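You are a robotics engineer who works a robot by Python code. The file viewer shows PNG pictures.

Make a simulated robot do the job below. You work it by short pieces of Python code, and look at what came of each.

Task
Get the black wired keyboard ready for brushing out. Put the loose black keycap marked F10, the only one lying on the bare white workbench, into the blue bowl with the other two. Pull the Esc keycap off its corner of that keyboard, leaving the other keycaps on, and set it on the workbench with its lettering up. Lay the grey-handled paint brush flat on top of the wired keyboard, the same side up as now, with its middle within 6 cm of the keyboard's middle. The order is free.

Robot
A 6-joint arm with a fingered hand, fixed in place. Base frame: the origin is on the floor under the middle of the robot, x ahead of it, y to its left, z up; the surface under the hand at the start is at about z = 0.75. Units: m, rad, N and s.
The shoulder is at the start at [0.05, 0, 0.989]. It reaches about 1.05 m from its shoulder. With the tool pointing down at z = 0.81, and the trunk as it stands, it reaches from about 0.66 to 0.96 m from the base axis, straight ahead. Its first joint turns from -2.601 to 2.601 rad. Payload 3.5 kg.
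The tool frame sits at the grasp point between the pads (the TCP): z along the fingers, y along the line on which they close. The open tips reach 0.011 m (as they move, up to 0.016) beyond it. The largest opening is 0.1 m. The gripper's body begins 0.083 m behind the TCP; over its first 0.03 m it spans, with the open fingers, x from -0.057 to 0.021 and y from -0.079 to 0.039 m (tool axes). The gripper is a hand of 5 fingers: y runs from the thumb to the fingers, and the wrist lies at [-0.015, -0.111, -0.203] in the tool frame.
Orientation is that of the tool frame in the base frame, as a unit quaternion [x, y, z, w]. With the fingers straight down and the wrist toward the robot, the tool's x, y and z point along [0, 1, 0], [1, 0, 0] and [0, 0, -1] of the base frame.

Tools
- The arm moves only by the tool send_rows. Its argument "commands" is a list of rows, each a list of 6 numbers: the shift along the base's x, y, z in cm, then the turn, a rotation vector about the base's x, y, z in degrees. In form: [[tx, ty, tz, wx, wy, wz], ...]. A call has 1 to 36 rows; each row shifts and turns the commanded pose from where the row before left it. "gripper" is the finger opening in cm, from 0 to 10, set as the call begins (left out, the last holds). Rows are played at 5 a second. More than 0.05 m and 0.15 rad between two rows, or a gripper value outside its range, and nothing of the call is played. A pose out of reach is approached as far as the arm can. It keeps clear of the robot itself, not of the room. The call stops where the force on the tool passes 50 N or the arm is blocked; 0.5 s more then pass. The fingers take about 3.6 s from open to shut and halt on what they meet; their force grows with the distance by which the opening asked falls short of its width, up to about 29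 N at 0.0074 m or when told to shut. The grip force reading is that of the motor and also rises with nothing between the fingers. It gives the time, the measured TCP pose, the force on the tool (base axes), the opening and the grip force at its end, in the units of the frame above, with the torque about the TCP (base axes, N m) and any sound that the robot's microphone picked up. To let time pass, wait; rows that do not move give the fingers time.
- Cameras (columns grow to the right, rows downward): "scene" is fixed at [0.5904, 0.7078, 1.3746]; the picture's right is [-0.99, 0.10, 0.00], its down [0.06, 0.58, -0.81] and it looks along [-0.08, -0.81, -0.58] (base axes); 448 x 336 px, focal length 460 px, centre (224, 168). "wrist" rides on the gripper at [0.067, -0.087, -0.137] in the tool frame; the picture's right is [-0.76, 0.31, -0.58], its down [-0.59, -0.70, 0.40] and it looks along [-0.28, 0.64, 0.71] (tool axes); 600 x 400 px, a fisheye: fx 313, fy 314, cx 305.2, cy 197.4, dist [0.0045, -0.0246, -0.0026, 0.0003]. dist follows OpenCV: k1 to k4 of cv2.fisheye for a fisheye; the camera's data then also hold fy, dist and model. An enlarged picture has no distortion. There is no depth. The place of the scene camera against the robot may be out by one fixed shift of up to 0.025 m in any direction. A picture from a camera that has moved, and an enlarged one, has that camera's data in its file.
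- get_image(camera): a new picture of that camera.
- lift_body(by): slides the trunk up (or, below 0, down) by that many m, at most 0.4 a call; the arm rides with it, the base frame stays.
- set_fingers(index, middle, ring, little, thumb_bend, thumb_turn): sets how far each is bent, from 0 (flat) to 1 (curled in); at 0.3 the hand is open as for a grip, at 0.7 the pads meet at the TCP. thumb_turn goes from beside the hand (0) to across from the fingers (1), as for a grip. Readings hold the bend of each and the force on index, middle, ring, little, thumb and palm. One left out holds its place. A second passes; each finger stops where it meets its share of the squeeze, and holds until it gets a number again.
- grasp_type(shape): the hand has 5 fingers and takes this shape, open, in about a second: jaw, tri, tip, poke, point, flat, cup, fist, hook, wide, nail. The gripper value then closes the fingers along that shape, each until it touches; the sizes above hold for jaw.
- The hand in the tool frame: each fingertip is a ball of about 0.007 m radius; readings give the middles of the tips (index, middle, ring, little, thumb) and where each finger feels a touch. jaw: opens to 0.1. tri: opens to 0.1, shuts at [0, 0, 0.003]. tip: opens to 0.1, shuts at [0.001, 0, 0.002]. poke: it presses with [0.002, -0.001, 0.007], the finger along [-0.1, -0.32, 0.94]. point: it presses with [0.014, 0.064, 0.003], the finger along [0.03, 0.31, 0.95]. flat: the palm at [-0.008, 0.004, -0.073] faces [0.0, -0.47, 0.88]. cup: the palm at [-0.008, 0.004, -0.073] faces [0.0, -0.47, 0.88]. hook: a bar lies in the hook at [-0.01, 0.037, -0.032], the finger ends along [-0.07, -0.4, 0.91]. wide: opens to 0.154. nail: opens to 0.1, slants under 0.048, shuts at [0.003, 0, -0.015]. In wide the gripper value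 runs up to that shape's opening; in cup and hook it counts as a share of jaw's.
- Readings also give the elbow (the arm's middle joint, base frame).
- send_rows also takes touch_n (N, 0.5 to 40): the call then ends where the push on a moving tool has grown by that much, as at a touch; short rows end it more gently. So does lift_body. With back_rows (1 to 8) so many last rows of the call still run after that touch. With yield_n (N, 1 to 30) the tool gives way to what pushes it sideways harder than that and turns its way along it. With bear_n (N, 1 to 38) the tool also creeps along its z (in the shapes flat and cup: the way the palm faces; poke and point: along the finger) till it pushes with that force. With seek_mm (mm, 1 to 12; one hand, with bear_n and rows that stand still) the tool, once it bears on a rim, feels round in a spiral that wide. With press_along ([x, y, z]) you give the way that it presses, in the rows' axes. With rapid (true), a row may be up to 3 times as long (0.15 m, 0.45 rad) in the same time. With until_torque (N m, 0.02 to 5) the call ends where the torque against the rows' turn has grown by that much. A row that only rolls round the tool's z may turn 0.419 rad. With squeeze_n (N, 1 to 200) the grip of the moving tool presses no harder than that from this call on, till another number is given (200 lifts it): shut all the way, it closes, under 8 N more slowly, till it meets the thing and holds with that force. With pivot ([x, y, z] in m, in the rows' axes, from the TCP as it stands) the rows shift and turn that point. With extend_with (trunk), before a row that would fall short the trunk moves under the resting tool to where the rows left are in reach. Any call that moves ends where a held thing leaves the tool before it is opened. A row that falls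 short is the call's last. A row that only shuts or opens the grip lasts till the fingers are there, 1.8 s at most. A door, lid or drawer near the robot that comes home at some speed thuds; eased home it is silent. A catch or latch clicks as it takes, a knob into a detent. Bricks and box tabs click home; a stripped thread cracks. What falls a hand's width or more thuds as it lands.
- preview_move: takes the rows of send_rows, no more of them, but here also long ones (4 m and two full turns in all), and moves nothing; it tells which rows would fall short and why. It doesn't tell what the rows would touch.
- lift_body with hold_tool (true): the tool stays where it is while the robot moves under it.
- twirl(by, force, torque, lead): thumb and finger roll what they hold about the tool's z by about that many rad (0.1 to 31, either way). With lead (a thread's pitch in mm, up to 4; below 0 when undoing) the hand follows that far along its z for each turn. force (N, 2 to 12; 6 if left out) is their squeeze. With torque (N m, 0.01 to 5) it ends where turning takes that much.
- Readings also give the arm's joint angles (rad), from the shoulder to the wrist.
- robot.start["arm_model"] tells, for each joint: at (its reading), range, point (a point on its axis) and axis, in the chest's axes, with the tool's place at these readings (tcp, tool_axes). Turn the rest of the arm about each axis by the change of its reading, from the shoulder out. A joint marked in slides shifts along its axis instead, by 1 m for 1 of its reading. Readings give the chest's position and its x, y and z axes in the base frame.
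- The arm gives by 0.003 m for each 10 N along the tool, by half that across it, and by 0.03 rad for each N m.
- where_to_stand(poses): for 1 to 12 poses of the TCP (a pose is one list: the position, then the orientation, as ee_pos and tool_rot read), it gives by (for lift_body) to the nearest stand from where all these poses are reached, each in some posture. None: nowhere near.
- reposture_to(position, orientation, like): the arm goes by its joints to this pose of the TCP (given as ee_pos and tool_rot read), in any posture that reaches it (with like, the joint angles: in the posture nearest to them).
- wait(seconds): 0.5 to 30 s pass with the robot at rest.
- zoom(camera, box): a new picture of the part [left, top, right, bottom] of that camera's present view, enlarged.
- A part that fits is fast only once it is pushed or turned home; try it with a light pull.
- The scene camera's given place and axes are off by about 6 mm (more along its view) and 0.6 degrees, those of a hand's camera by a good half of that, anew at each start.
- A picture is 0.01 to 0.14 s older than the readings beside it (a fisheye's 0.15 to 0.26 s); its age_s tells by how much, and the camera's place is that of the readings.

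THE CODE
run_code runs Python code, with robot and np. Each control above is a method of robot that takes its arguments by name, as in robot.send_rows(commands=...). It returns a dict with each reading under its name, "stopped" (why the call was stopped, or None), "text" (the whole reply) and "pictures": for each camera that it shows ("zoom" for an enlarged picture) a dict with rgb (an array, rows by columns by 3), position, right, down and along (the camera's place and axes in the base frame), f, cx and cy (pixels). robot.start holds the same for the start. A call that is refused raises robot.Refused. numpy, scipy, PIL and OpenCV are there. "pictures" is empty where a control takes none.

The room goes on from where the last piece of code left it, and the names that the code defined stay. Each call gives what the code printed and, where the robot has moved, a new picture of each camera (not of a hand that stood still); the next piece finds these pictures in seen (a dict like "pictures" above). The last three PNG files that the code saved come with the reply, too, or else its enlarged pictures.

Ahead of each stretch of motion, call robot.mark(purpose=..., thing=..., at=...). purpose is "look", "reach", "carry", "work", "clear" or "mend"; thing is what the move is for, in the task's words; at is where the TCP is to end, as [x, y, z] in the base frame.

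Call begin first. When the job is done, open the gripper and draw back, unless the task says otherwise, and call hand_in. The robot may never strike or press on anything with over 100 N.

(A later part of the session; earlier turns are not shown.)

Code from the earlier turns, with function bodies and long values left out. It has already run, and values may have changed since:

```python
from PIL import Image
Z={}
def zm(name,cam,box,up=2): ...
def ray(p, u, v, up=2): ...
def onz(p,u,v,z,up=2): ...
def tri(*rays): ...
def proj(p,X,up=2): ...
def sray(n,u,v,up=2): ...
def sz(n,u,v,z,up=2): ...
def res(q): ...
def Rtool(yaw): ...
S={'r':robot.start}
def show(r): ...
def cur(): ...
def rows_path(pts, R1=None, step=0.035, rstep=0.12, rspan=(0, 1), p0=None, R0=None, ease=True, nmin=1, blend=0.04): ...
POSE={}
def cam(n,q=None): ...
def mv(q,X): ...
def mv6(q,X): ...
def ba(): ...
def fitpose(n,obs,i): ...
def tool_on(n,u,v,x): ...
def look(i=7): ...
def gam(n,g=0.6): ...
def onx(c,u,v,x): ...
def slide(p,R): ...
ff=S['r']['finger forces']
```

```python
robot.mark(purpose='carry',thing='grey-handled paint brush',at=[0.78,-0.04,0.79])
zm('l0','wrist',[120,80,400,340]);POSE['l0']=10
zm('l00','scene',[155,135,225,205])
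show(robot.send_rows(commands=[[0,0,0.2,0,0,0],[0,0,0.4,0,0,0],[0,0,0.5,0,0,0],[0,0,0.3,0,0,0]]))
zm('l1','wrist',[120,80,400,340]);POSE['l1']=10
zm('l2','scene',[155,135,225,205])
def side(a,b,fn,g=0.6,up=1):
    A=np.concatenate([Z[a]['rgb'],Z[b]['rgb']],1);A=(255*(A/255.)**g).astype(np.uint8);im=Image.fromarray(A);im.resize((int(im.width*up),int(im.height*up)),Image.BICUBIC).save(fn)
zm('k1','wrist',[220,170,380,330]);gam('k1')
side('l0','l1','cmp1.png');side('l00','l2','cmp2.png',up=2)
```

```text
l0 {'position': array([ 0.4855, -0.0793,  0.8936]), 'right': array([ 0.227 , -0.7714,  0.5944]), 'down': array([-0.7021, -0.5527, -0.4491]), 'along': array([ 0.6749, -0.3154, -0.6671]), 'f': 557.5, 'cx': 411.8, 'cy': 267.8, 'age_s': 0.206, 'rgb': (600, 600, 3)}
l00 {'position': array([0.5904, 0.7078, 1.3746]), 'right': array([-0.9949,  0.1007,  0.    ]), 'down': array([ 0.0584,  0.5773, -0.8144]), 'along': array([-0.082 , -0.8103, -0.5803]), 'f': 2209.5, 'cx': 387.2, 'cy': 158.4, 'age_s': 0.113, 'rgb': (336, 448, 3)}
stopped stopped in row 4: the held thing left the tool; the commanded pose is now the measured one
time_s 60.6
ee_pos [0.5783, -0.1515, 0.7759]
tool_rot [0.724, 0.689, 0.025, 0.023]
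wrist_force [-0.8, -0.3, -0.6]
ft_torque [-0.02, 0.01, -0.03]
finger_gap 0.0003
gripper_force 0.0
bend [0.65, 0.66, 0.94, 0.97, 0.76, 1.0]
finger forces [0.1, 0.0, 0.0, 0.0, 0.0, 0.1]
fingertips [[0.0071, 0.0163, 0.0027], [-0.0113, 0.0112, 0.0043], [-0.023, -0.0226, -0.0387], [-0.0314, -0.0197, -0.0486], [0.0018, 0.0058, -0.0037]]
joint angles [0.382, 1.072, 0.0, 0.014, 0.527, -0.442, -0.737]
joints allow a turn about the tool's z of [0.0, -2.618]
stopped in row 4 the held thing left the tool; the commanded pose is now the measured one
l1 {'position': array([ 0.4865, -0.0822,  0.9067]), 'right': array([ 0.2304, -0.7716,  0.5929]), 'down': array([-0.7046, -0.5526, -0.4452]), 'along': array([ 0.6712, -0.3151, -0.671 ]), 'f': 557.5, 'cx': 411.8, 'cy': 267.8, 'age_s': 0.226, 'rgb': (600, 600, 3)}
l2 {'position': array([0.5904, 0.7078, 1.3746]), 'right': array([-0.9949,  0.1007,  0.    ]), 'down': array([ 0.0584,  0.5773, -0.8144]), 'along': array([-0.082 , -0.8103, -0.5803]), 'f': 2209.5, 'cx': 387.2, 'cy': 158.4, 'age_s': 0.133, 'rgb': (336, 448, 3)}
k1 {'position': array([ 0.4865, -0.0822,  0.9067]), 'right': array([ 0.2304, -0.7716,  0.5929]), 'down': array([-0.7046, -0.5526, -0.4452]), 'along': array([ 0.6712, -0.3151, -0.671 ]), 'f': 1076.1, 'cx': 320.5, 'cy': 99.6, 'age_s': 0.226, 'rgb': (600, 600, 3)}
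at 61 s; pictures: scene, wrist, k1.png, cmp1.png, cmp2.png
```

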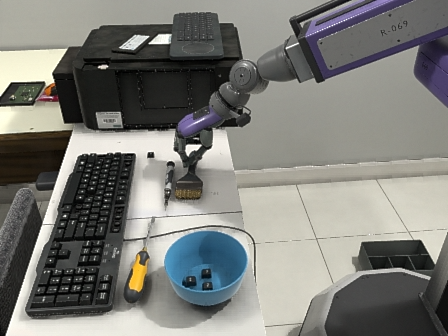

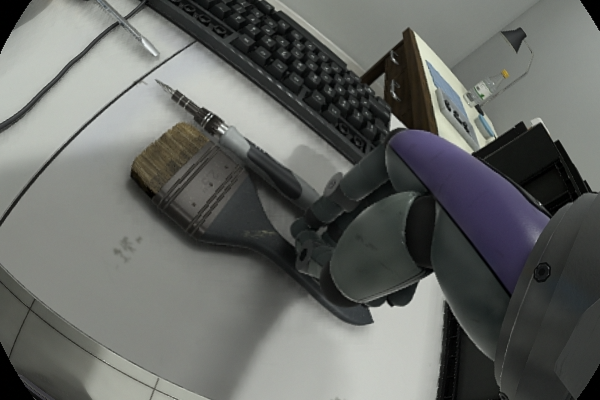

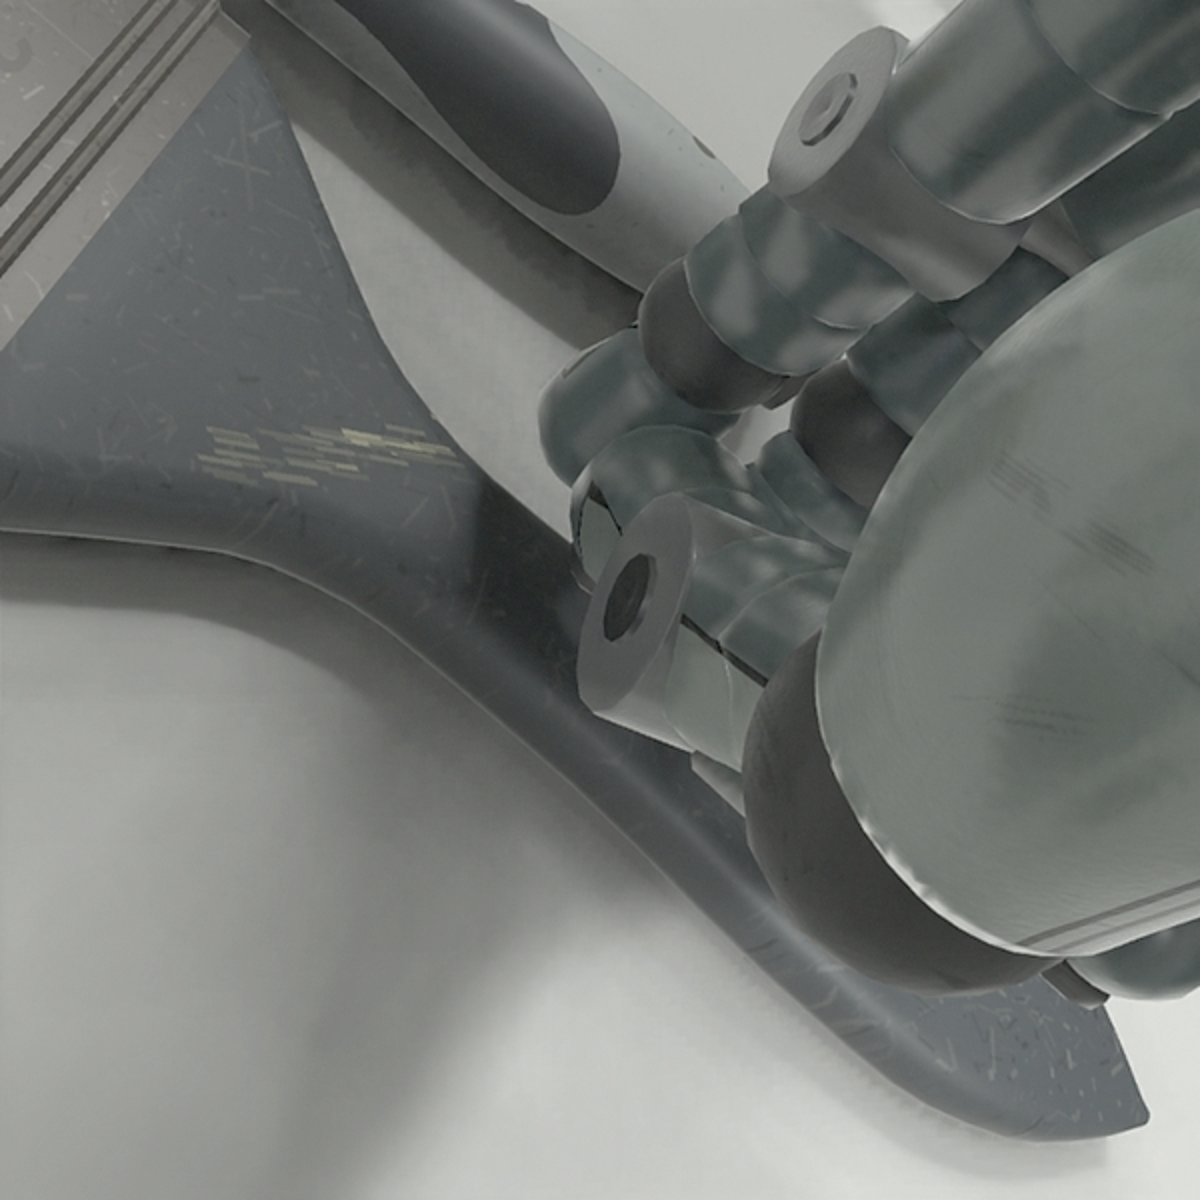

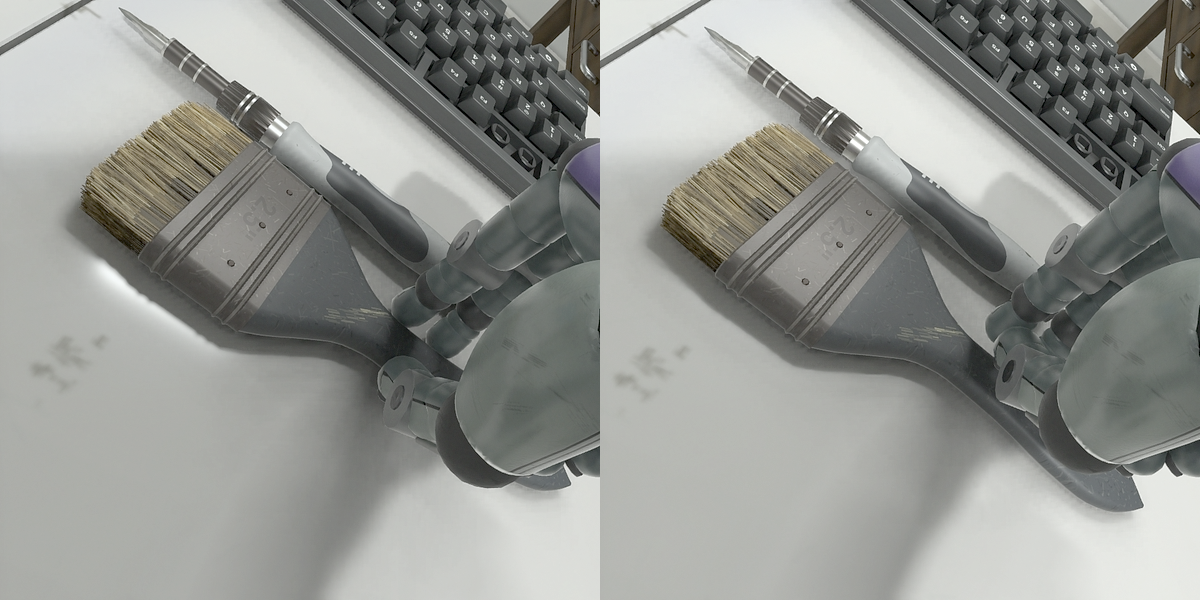

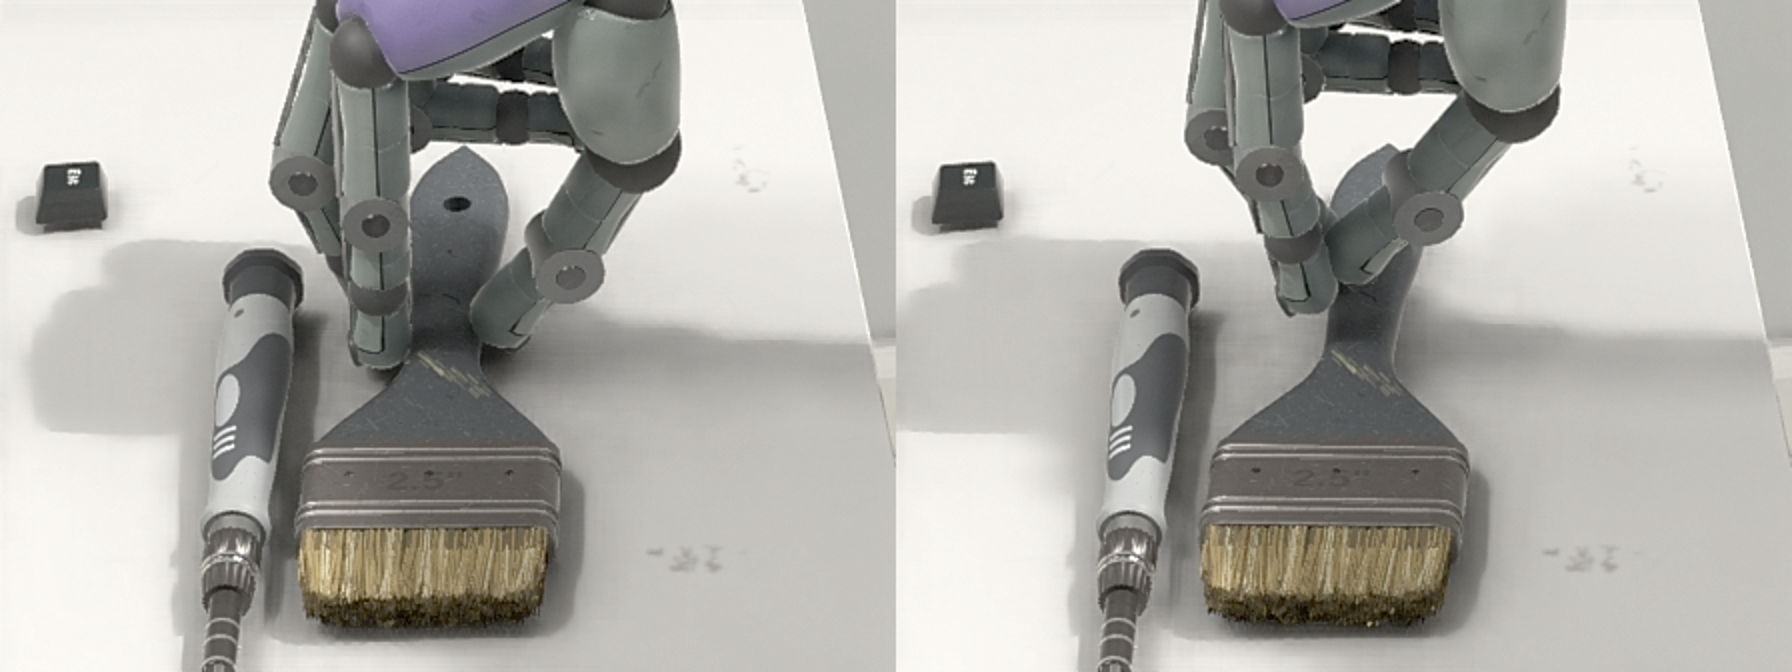

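```python
c=cam('l2')
def L(u,v,z): return onz(c,u-896,v,z)
n1,n2,n3=L(1256,470,0.7637),L(1337,470,0.7637),L(1416,471,0.7637);tip=L(1391,144,0.7565)
print(n1,n2,n3,tip,L(1327,335,0.758),L(1394,335,0.758))
ax=n2-tip;hd=np.degrees(np.arctan2(ax[1],ax[0]));print(hd)
g=tip+ax*((-0.147-tip[1])/ax[1]);print(g)
Rb=Rtool(hd-90)
robot.mark(purpose='mend',thing='grey-handled paint brush',at=[g[0],g[1],0.762])
rows=rows_path([[g[0],g[1],0.791]],Rb,step=0.01)
pv=robot.preview_move(commands=rows)['text'];print(len(rows),pv)
if pv.startswith('every'):
    show(robot.send_rows(commands=rows))
    if S['r']['stopped'] is None:
        show(robot.grasp_type(shape='tri'))
        zm('m2','scene',[150,130,230,200]);gam('m2')
        zm('m1','wrist',[150,120,380,350]);POSE['m1']=10;gam('m1')
```

```text
[ 0.6075 -0.0886  0.7637] [ 0.5894 -0.0866  0.7637] [ 0.5718 -0.0843  0.7637] [ 0.5697 -0.2305  0.7565] [ 0.5894 -0.1472  0.758 ] [ 0.5736 -0.1454  0.758 ]
82.19651175446721
[ 0.5812 -0.147   0.7607]
2 every row is in reach
fingertips at the last pose, as now bent (base frame): [[0.598, -0.142, 0.787], [0.591, -0.159, 0.786], [0.556, -0.167, 0.829], [0.557, -0.176, 0.838], [0.586, -0.146, 0.794]]
stopped None
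time_s 61.4
ee_pos [0.5794, -0.1472, 0.7917]
tool_rot [0.754, 0.657, -0.002, 0.0]
wrist_force [-0.4, -0.5, -0.5]
ft_torque [-0.03, -0.01, 0.03]
finger_gap 0.0003
gripper_force 0.2
bend [0.65, 0.66, 0.94, 0.97, 0.76, 1.0]
finger forces [0.0, 0.0, 0.1, 0.1, 0.0, 0.1]
fingertips [[0.0071, 0.0163, 0.0027], [-0.0113, 0.0112, 0.0043], [-0.023, -0.0226, -0.0387], [-0.0314, -0.0197, -0.0486], [0.0018, 0.0058, -0.0037]]
joint angles [0.337, 1.122, 0.0, 0.01, 0.246, -0.501, -0.38]
joints allow a turn about the tool's z of [0.0, -2.793]
stopped None
time_s 62.3
ee_pos [0.5794, -0.1474, 0.7915]
tool_rot [0.753, 0.658, -0.002, 0.0]
wrist_force [0.1, 0.5, 0.0]
ft_torque [0.03, -0.03, -0.02]
finger_gap 0.0979
gripper_force 0.0
bend [0.31, 0.31, 0.93, 0.96, 0.31, 1.0]
finger forces [0.1, 0.0, 0.1, 0.1, 0.0, 0.0]
fingertips [[0.0097, 0.0543, -0.0009], [-0.009, 0.0561, 0.0041], [-0.0227, -0.0182, -0.0386], [-0.0333, -0.0167, -0.0494], [-0.0007, -0.0545, 0.0029]]
joint angles [0.337, 1.122, 0.0, 0.012, 0.248, -0.501, -0.384]
m2 {'position': array([0.5904, 0.7078, 1.3746]), 'right': array([-0.9949,  0.1007,  0.    ]), 'down': array([ 0.0584,  0.5773, -0.8144]), 'along': array([-0.082 , -0.8103, -0.5803]), 'f': 2209.5, 'cx': 387.2, 'cy': 182.4, 'age_s': 0.108, 'rgb': (336, 448, 3)}
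m1 {'position': array([ 0.5026, -0.0686,  0.9274]), 'right': array([ 0.204 , -0.7893,  0.5791]), 'down': array([-0.7769, -0.4906, -0.3948]), 'along': array([ 0.5957, -0.3693, -0.7133]), 'f': 694.8, 'cx': 415.1, 'cy': 191.9, 'age_s': 0.202, 'rgb': (600, 600, 3)}
at 62 s; pictures: scene, wrist, m2.png, m1.png
```

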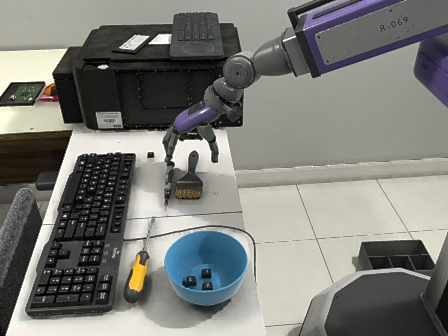

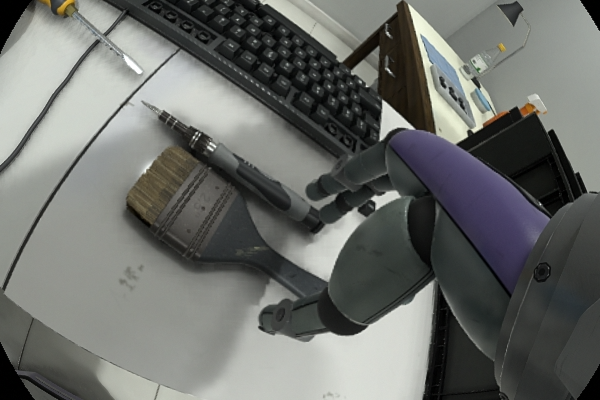

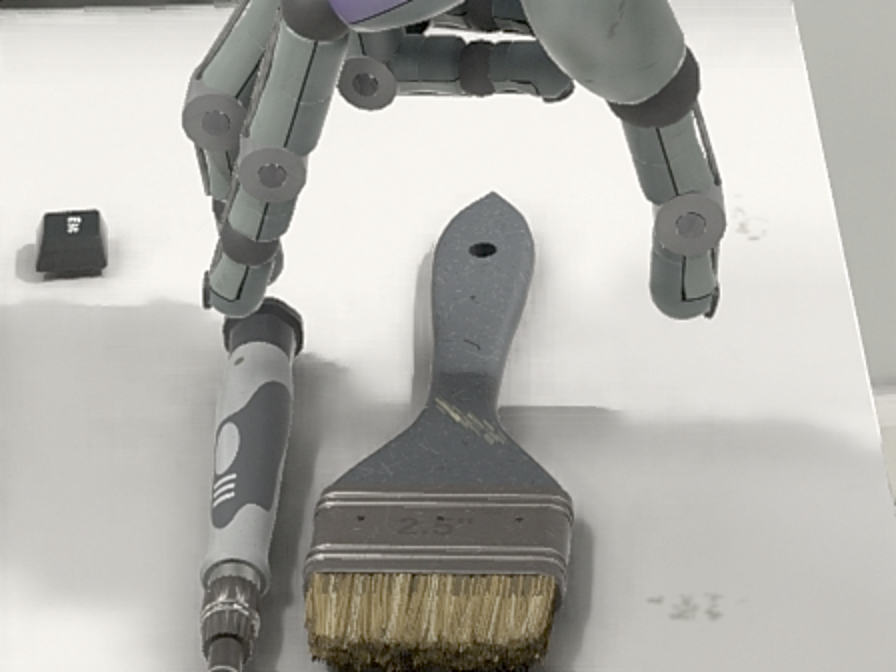

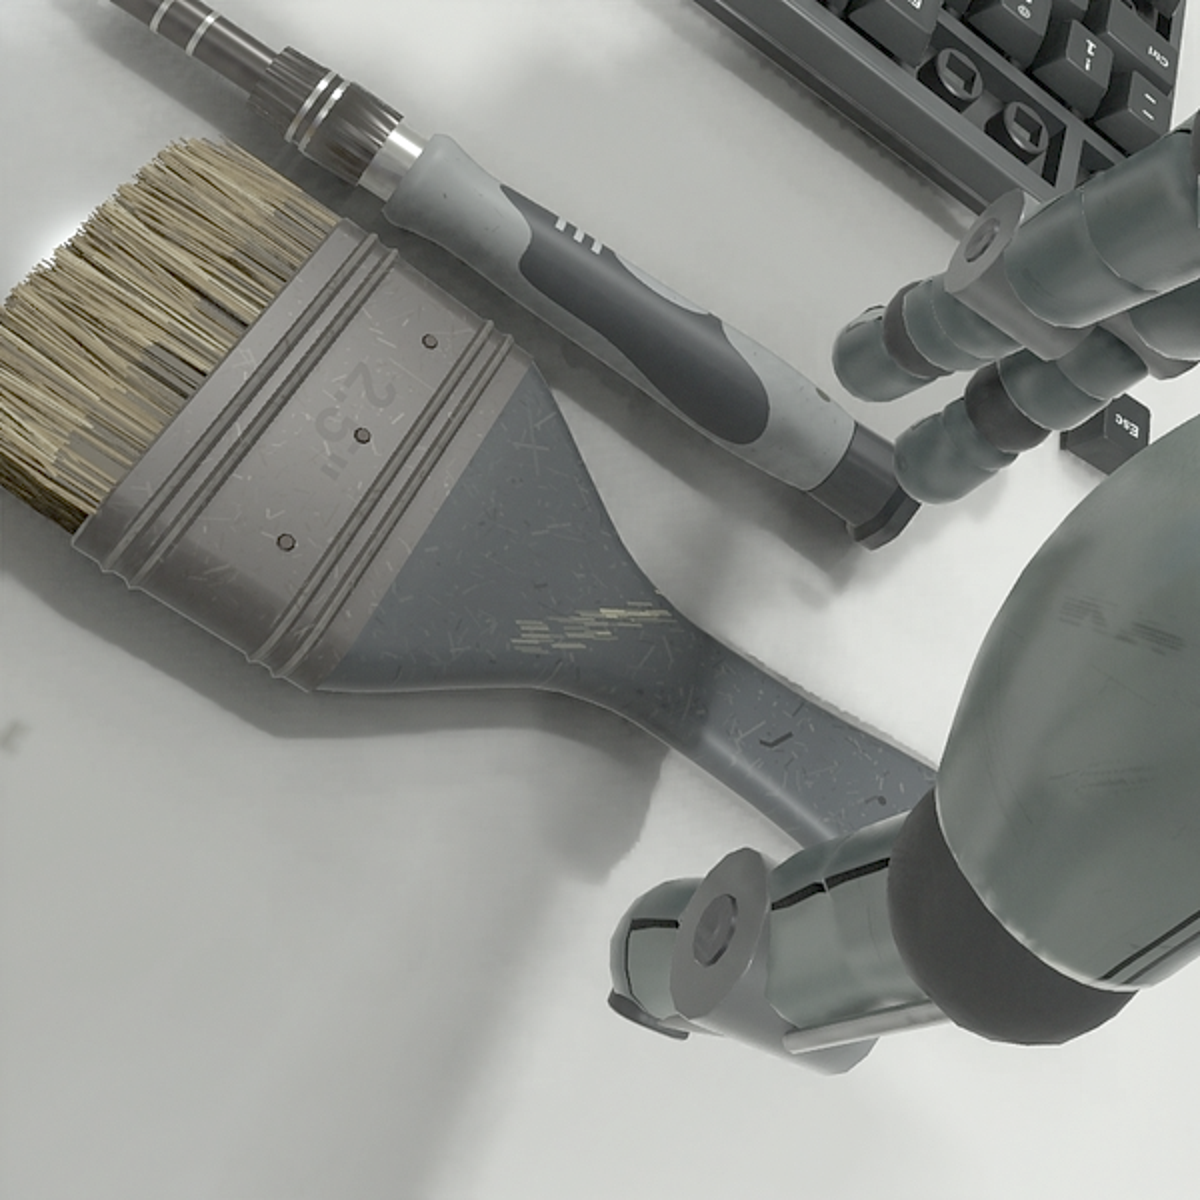

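```python
robot.mark(purpose='reach',thing='grey-handled paint brush',at=[0.5811,-0.148,0.7615])
dz=[-0.05]*6+[-0.1,-0.15,-0.2,-0.3,-0.4,-0.5,-0.4,-0.2]
rows=[[0,-0.1/len(dz),d,0,0,0] for d in dz]
show(robot.send_rows(commands=rows,gripper=2.7))
zm('k1','wrist',[220,170,380,330]);gam('k1')
zm('k2','scene',[160,145,220,190]);gam('k2')
```

```text
stopped None
time_s 67.2
ee_pos [0.5802, -0.1492, 0.7656]
tool_rot [0.753, 0.658, -0.002, 0.0]
wrist_force [0.3, -0.6, 0.1]
ft_torque [-0.03, 0.0, 0.02]
finger_gap 0.0279
gripper_force 0.1
bend [0.6, 0.59, 0.93, 0.96, 0.59, 1.0]
finger forces [0.0, 0.1, 0.0, 0.0, 0.1, 0.1]
fingertips [[0.0084, 0.0204, 0.0041], [-0.0081, 0.0206, 0.0026], [-0.0241, -0.0154, -0.0409], [-0.0346, -0.0159, -0.0497], [-0.0001, -0.0226, 0.0025]]
joint angles [0.339, 1.077, 0.0, 0.024, 0.274, -0.457, -0.414]
joints allow a turn about the tool's z of [0.0, -2.793]
k1 {'position': array([ 0.5035, -0.07  ,  0.9024]), 'right': array([ 0.2037, -0.7885,  0.5803]), 'down': array([-0.7765, -0.4911, -0.3947]), 'along': array([ 0.5962, -0.3703, -0.7124]), 'f': 1076.1, 'cx': 320.5, 'cy': 99.6, 'age_s': 0.201, 'rgb': (600, 600, 3)}
k2 {'position': array([0.5904, 0.7078, 1.3746]), 'right': array([-0.9949,  0.1007,  0.    ]), 'down': array([ 0.0584,  0.5773, -0.8144]), 'along': array([-0.082 , -0.8103, -0.5803]), 'f': 3437.1, 'cx': 477.9, 'cy': 171.7, 'age_s': 0.108, 'rgb': (336, 448, 3)}
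at 67 s; pictures: scene, wrist, k1.png, k2.png
```

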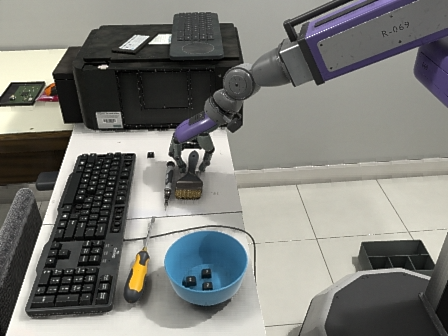

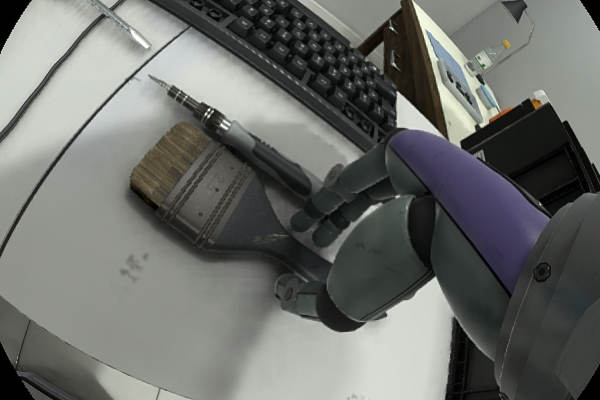

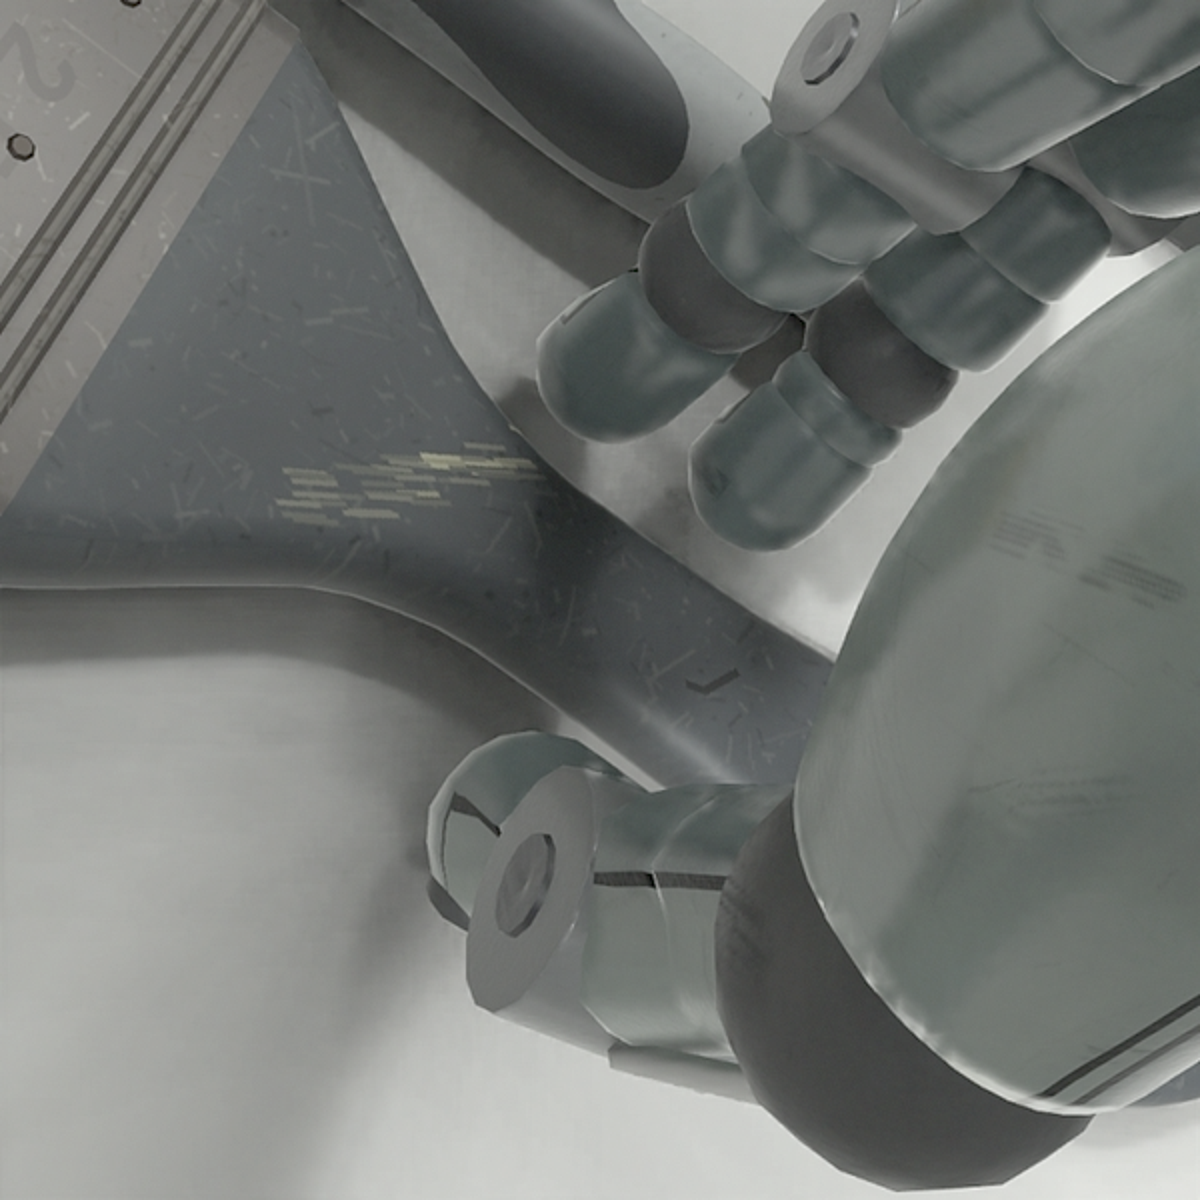

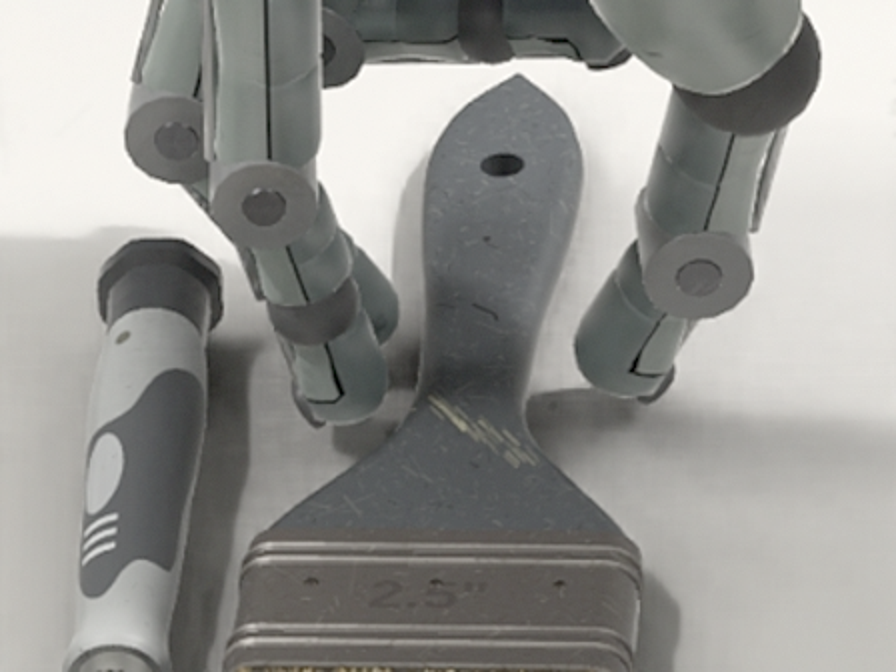

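```python
show(robot.send_rows(commands=[[0.08,0,-0.17,0,0,0],[0.02,0,-0.1,0,0,0],[0,0,-0.07,0,0,0],[0,0,-0.06,0,0,0],[0,0,-0.05,0,0,0],[0,0,-0.05,0,0,0]],touch_n=3))
zm('k1','wrist',[220,170,380,330]);gam('k1')
zm('k2','scene',[160,145,220,190]);gam('k2')
```

```text
stopped stopped in row 6: the force on the tool changed by as much as was asked; the commanded pose now lies on the row's line, as far along as the tool got
time_s 68.9
ee_pos [0.5824, -0.1496, 0.7629]
tool_rot [0.753, 0.658, -0.003, 0.0]
wrist_force [-0.4, -0.1, 1.9]
ft_torque [0.02, 0.06, 0.02]
finger_gap 0.0285
gripper_force 0.0
bend [0.6, 0.59, 0.93, 0.96, 0.59, 1.0]
finger forces [0.0, 0.0, 0.1, 0.0, 1.6, 0.0]
fingertips [[0.0084, 0.0204, 0.0041], [-0.0081, 0.0206, 0.0026], [-0.0241, -0.0154, -0.0409], [-0.0346, -0.0159, -0.0497], [-0.0001, -0.0226, 0.0025]]
joint angles [0.34, 1.073, 0.0, 0.026, 0.276, -0.456, -0.415]
touch [None, None, None, None, [0.0035, -0.0247, 0.0125]]
joints allow a turn about the tool's z of [0.0, -2.793]
stopped in row 6 the force on the tool changed by as much as was asked; the commanded pose now lies on the row's line, as far along as the tool got
k1 {'position': array([ 0.5063, -0.0707,  0.8999]), 'right': array([ 0.205 , -0.7883,  0.5801]), 'down': array([-0.7776, -0.491 , -0.3925]), 'along': array([ 0.5943, -0.3707, -0.7138]), 'f': 1076.1, 'cx': 320.5, 'cy': 99.6, 'age_s': 0.219, 'rgb': (600, 600, 3)}
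k2 {'position': array([0.5904, 0.7078, 1.3746]), 'right': array([-0.9949,  0.1007,  0.    ]), 'down': array([ 0.0584,  0.5773, -0.8144]), 'along': array([-0.082 , -0.8103, -0.5803]), 'f': 3437.1, 'cx': 477.9, 'cy': 171.7, 'age_s': 0.126, 'rgb': (336, 448, 3)}
at 69 s; pictures: scene, wrist, k1.png, k2.png
```

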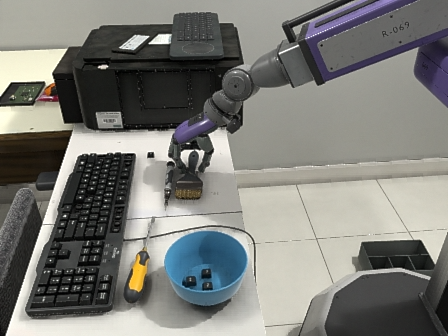

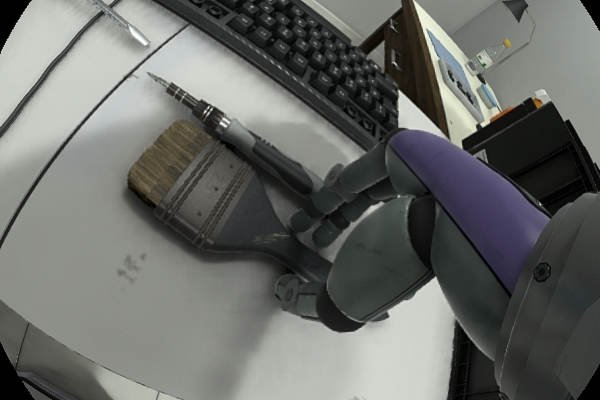

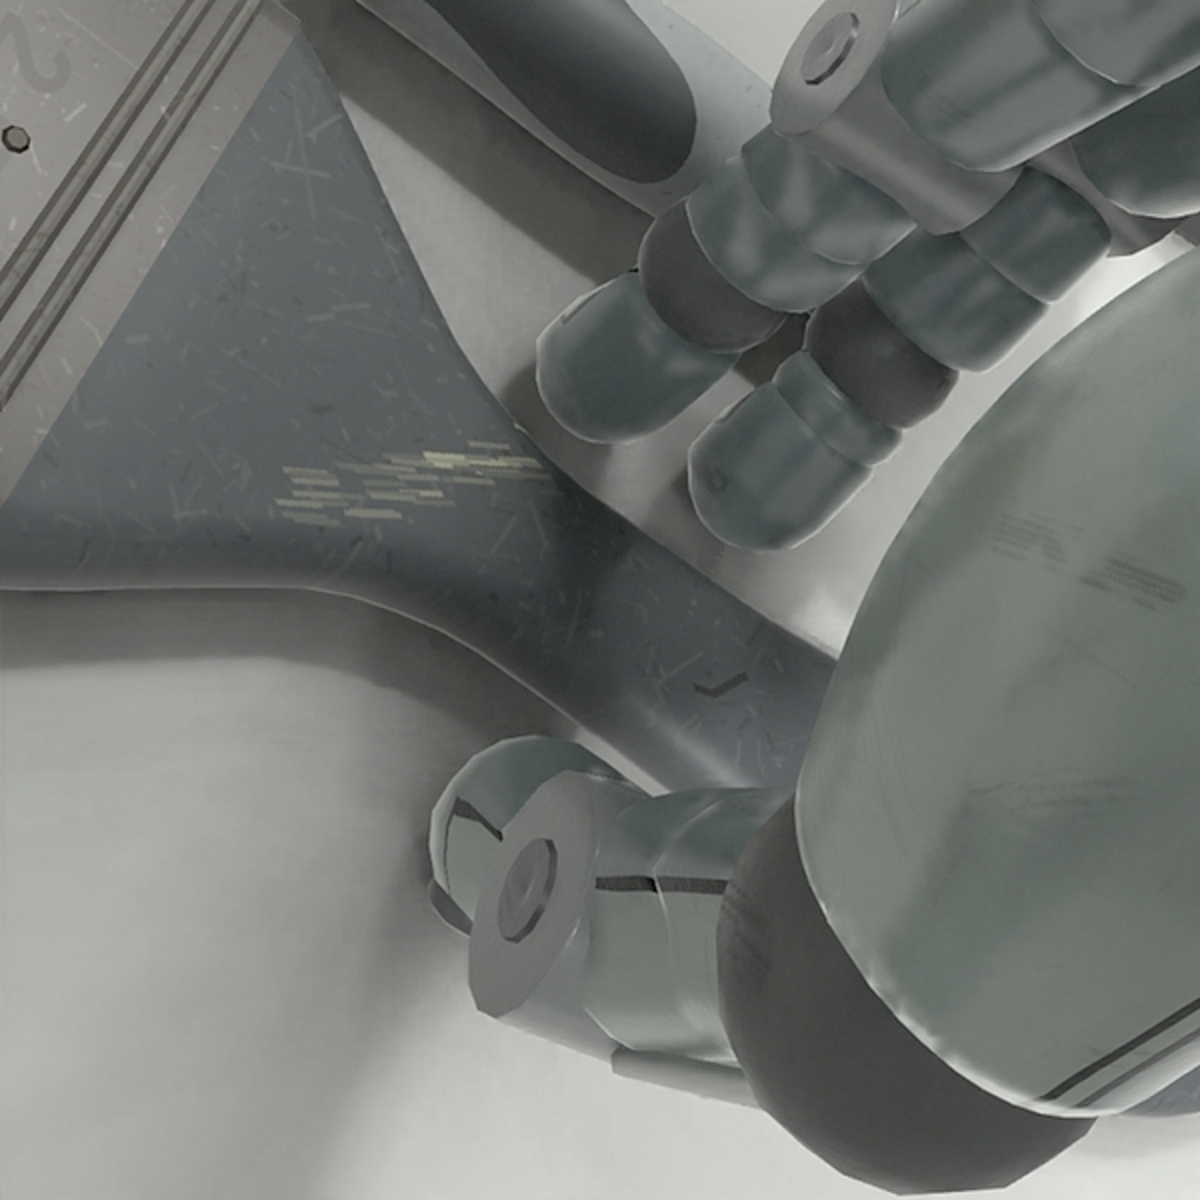

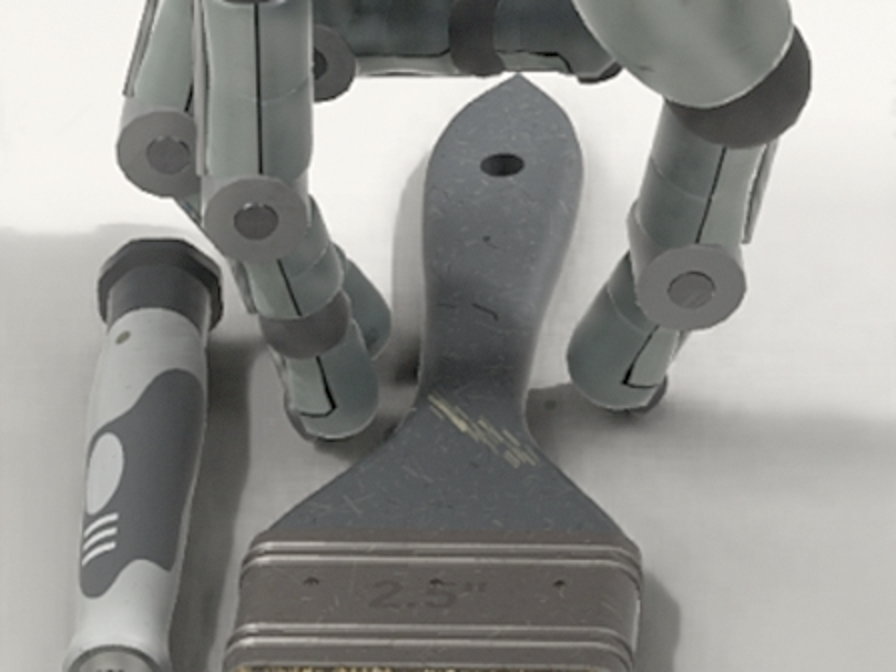

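```python
show(robot.send_rows(commands=[[0]*6],gripper=0,squeeze_n=20))
zm('k1','wrist',[220,170,380,330]);gam('k1')
zm('k2','scene',[160,145,220,190]);gam('k2')
```

```text
stopped None
time_s 70.4
ee_pos [0.5825, -0.1492, 0.7634]
tool_rot [0.753, 0.658, -0.003, 0.0]
wrist_force [-0.8, 0.2, 1.9]
ft_torque [0.01, 0.02, 0.01]
finger_gap 0.0153
gripper_force 19.6
bend [0.64, 0.64, 0.97, 1.0, 0.64, 1.0]
finger forces [8.6, 7.6, 0.0, 0.0, 16.0, 0.0]
fingertips [[0.009, 0.0151, 0.0042], [-0.0088, 0.0157, 0.003], [-0.023, -0.0183, -0.0462], [-0.0307, -0.0184, -0.0557], [-0.0002, -0.014, 0.0017]]
joint angles [0.339, 1.073, 0.0, 0.026, 0.274, -0.456, -0.414]
mean force [-0.56, 0.05, 1.72]
touch [[0.0079, 0.0112, 0.0042], [-0.0089, 0.0109, 0.004], None, None, [0.0003, -0.0097, 0.0049]]
joints allow a turn about the tool's z of [0.0, -2.793]
k1 {'position': array([ 0.5064, -0.0703,  0.9004]), 'right': array([ 0.2049, -0.7884,  0.58  ]), 'down': array([-0.7775, -0.491 , -0.3928]), 'along': array([ 0.5945, -0.3706, -0.7136]), 'f': 1076.1, 'cx': 320.5, 'cy': 99.6, 'age_s': 0.208, 'rgb': (600, 600, 3)}
k2 {'position': array([0.5904, 0.7078, 1.3746]), 'right': array([-0.9949,  0.1007,  0.    ]), 'down': array([ 0.0584,  0.5773, -0.8144]), 'along': array([-0.082 , -0.8103, -0.5803]), 'f': 3437.1, 'cx': 477.9, 'cy': 171.7, 'age_s': 0.115, 'rgb': (336, 448, 3)}
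at 70 s; pictures: scene, wrist, k1.png, k2.png
```

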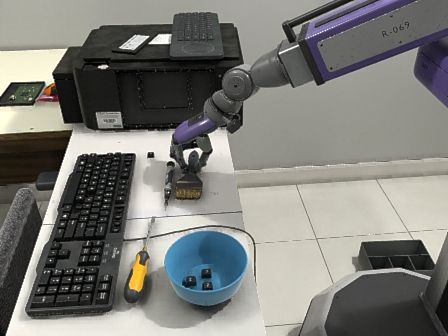

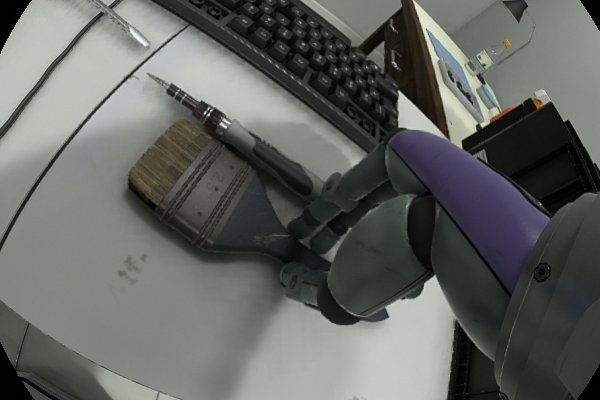

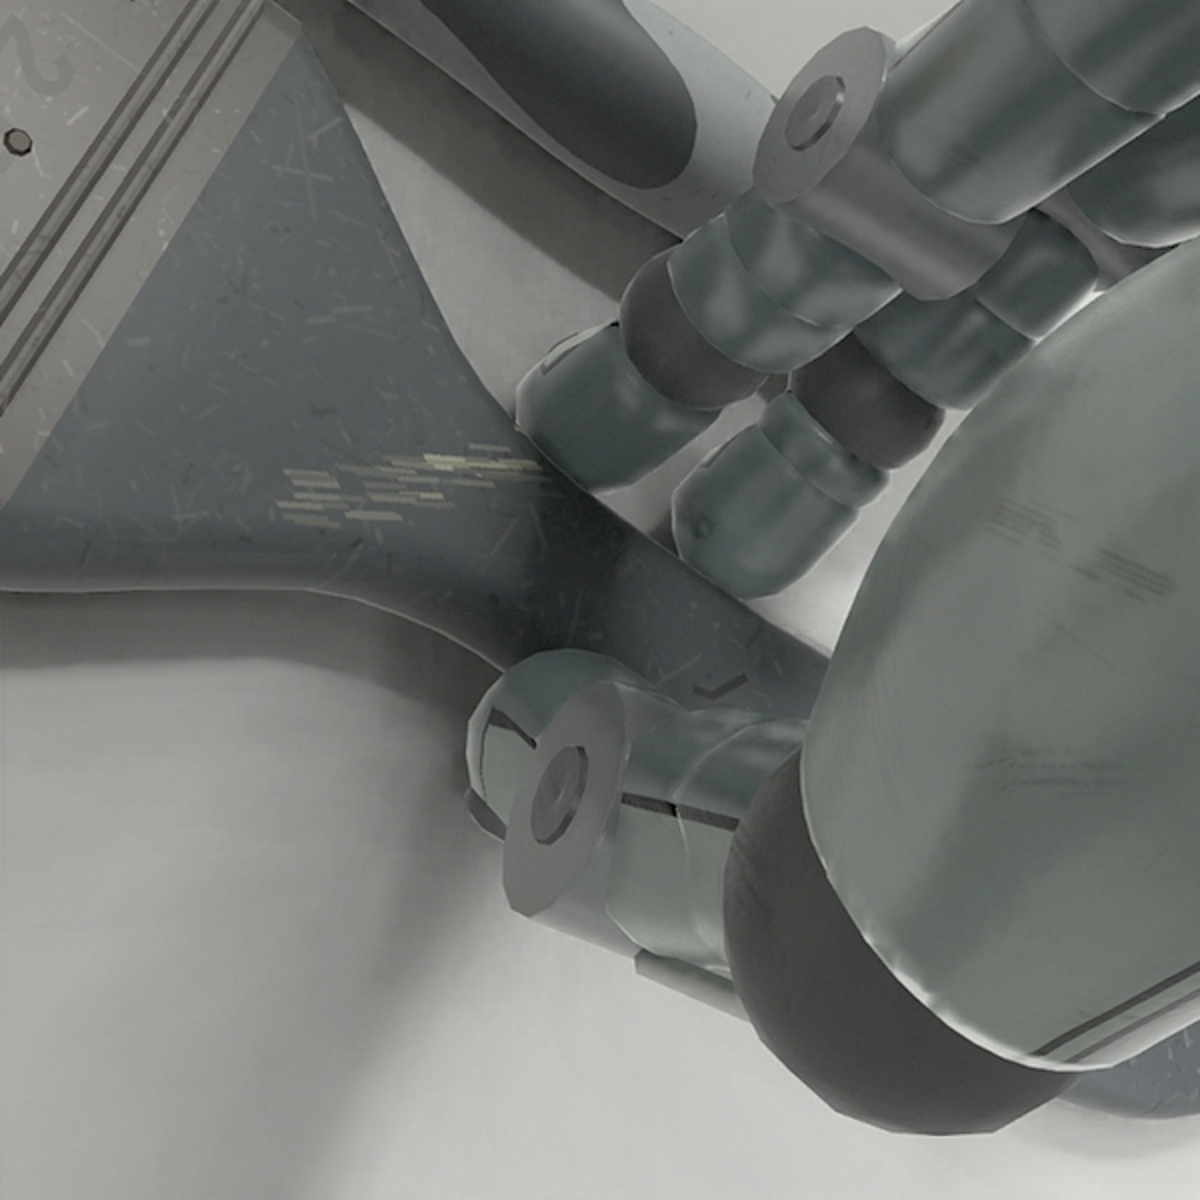

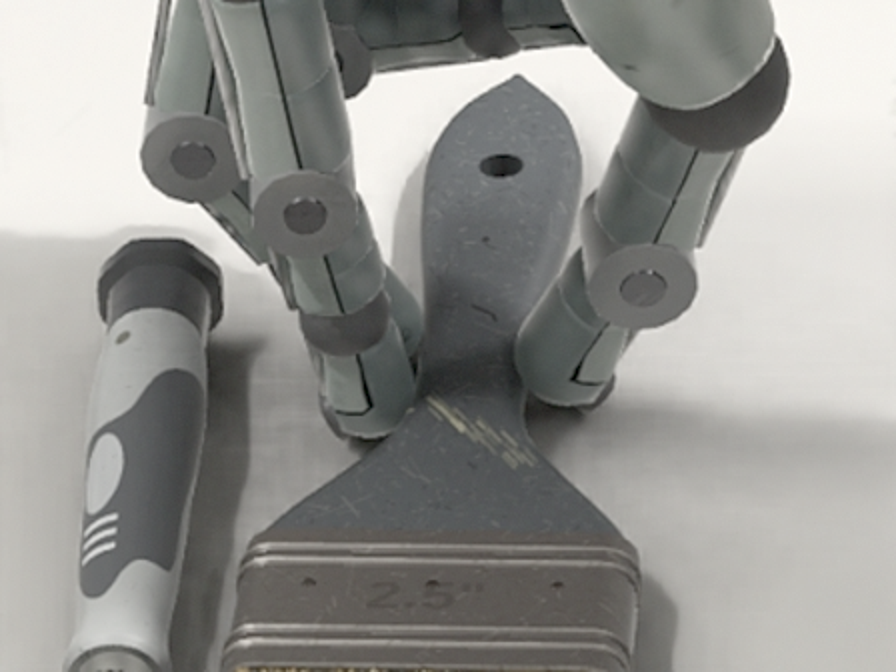

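```python
robot.mark(purpose='carry',thing='grey-handled paint brush',at=[0.79,-0.035,0.79])
zm('l0','wrist',[120,80,400,340]);POSE['l0']=10
zm('l00','scene',[155,135,225,205])
show(robot.send_rows(commands=[[0,0,0.15,0,0,0],[0,0,0.3,0,0,0],[0,0,0.45,0,0,0],[0,0,0.3,0,0,0]]))
zm('l1','wrist',[120,80,400,340]);POSE['l1']=10
zm('l2','scene',[155,135,225,205])
zm('k1','wrist',[220,170,380,330]);gam('k1')
side('l0','l1','cmp1.png');side('l00','l2','cmp2.png',up=2)
```

```text
l0 {'position': array([ 0.5064, -0.0703,  0.9004]), 'right': array([ 0.2049, -0.7884,  0.58  ]), 'down': array([-0.7775, -0.491 , -0.3928]), 'along': array([ 0.5945, -0.3706, -0.7136]), 'f': 557.5, 'cx': 411.8, 'cy': 267.8, 'age_s': 0.208, 'rgb': (600, 600, 3)}
l00 {'position': array([0.5904, 0.7078, 1.3746]), 'right': array([-0.9949,  0.1007,  0.    ]), 'down': array([ 0.0584,  0.5773, -0.8144]), 'along': array([-0.082 , -0.8103, -0.5803]), 'f': 2209.5, 'cx': 387.2, 'cy': 158.4, 'age_s': 0.115, 'rgb': (336, 448, 3)}
stopped stopped in row 4: the held thing left the tool; the commanded pose is now the measured one
time_s 71.9
ee_pos [0.5815, -0.1476, 0.7744]
tool_rot [0.753, 0.658, -0.002, 0.0]
wrist_force [-0.9, 0.8, 0.1]
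ft_torque [0.01, 0.0, -0.05]
finger_gap 0.0069
gripper_force 0.1
bend [0.69, 0.71, 1.0, 1.0, 0.72, 1.0]
finger forces [0.1, 0.0, 0.0, 0.1, 0.1, 0.1]
fingertips [[0.0078, 0.0091, 0.0028], [-0.0086, 0.0067, 0.0009], [-0.0233, -0.0188, -0.0501], [-0.0319, -0.0171, -0.0589], [0.0012, -0.001, -0.0023]]
joint angles [0.339, 1.094, 0.0, 0.019, 0.264, -0.473, -0.403]
joints allow a turn about the tool's z of [0.0, -2.793]
stopped in row 4 the held thing left the tool; the commanded pose is now the measured one
l1 {'position': array([ 0.5051, -0.071 ,  0.91  ]), 'right': array([ 0.2032, -0.789 ,  0.5798]), 'down': array([-0.7769, -0.4904, -0.395 ]), 'along': array([ 0.596 , -0.3701, -0.7127]), 'f': 557.5, 'cx': 411.8, 'cy': 267.8, 'age_s': 0.226, 'rgb': (600, 600, 3)}
l2 {'position': array([0.5904, 0.7078, 1.3746]), 'right': array([-0.9949,  0.1007,  0.    ]), 'down': array([ 0.0584,  0.5773, -0.8144]), 'along': array([-0.082 , -0.8103, -0.5803]), 'f': 2209.5, 'cx': 387.2, 'cy': 158.4, 'age_s': 0.133, 'rgb': (336, 448, 3)}
k1 {'position': array([ 0.5051, -0.071 ,  0.91  ]), 'right': array([ 0.2032, -0.789 ,  0.5798]), 'down': array([-0.7769, -0.4904, -0.395 ]), 'along': array([ 0.596 , -0.3701, -0.7127]), 'f': 1076.1, 'cx': 320.5, 'cy': 99.6, 'age_s': 0.226, 'rgb': (600, 600, 3)}
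at 72 s; pictures: scene, wrist, k1.png, cmp1.png, cmp2.png
```

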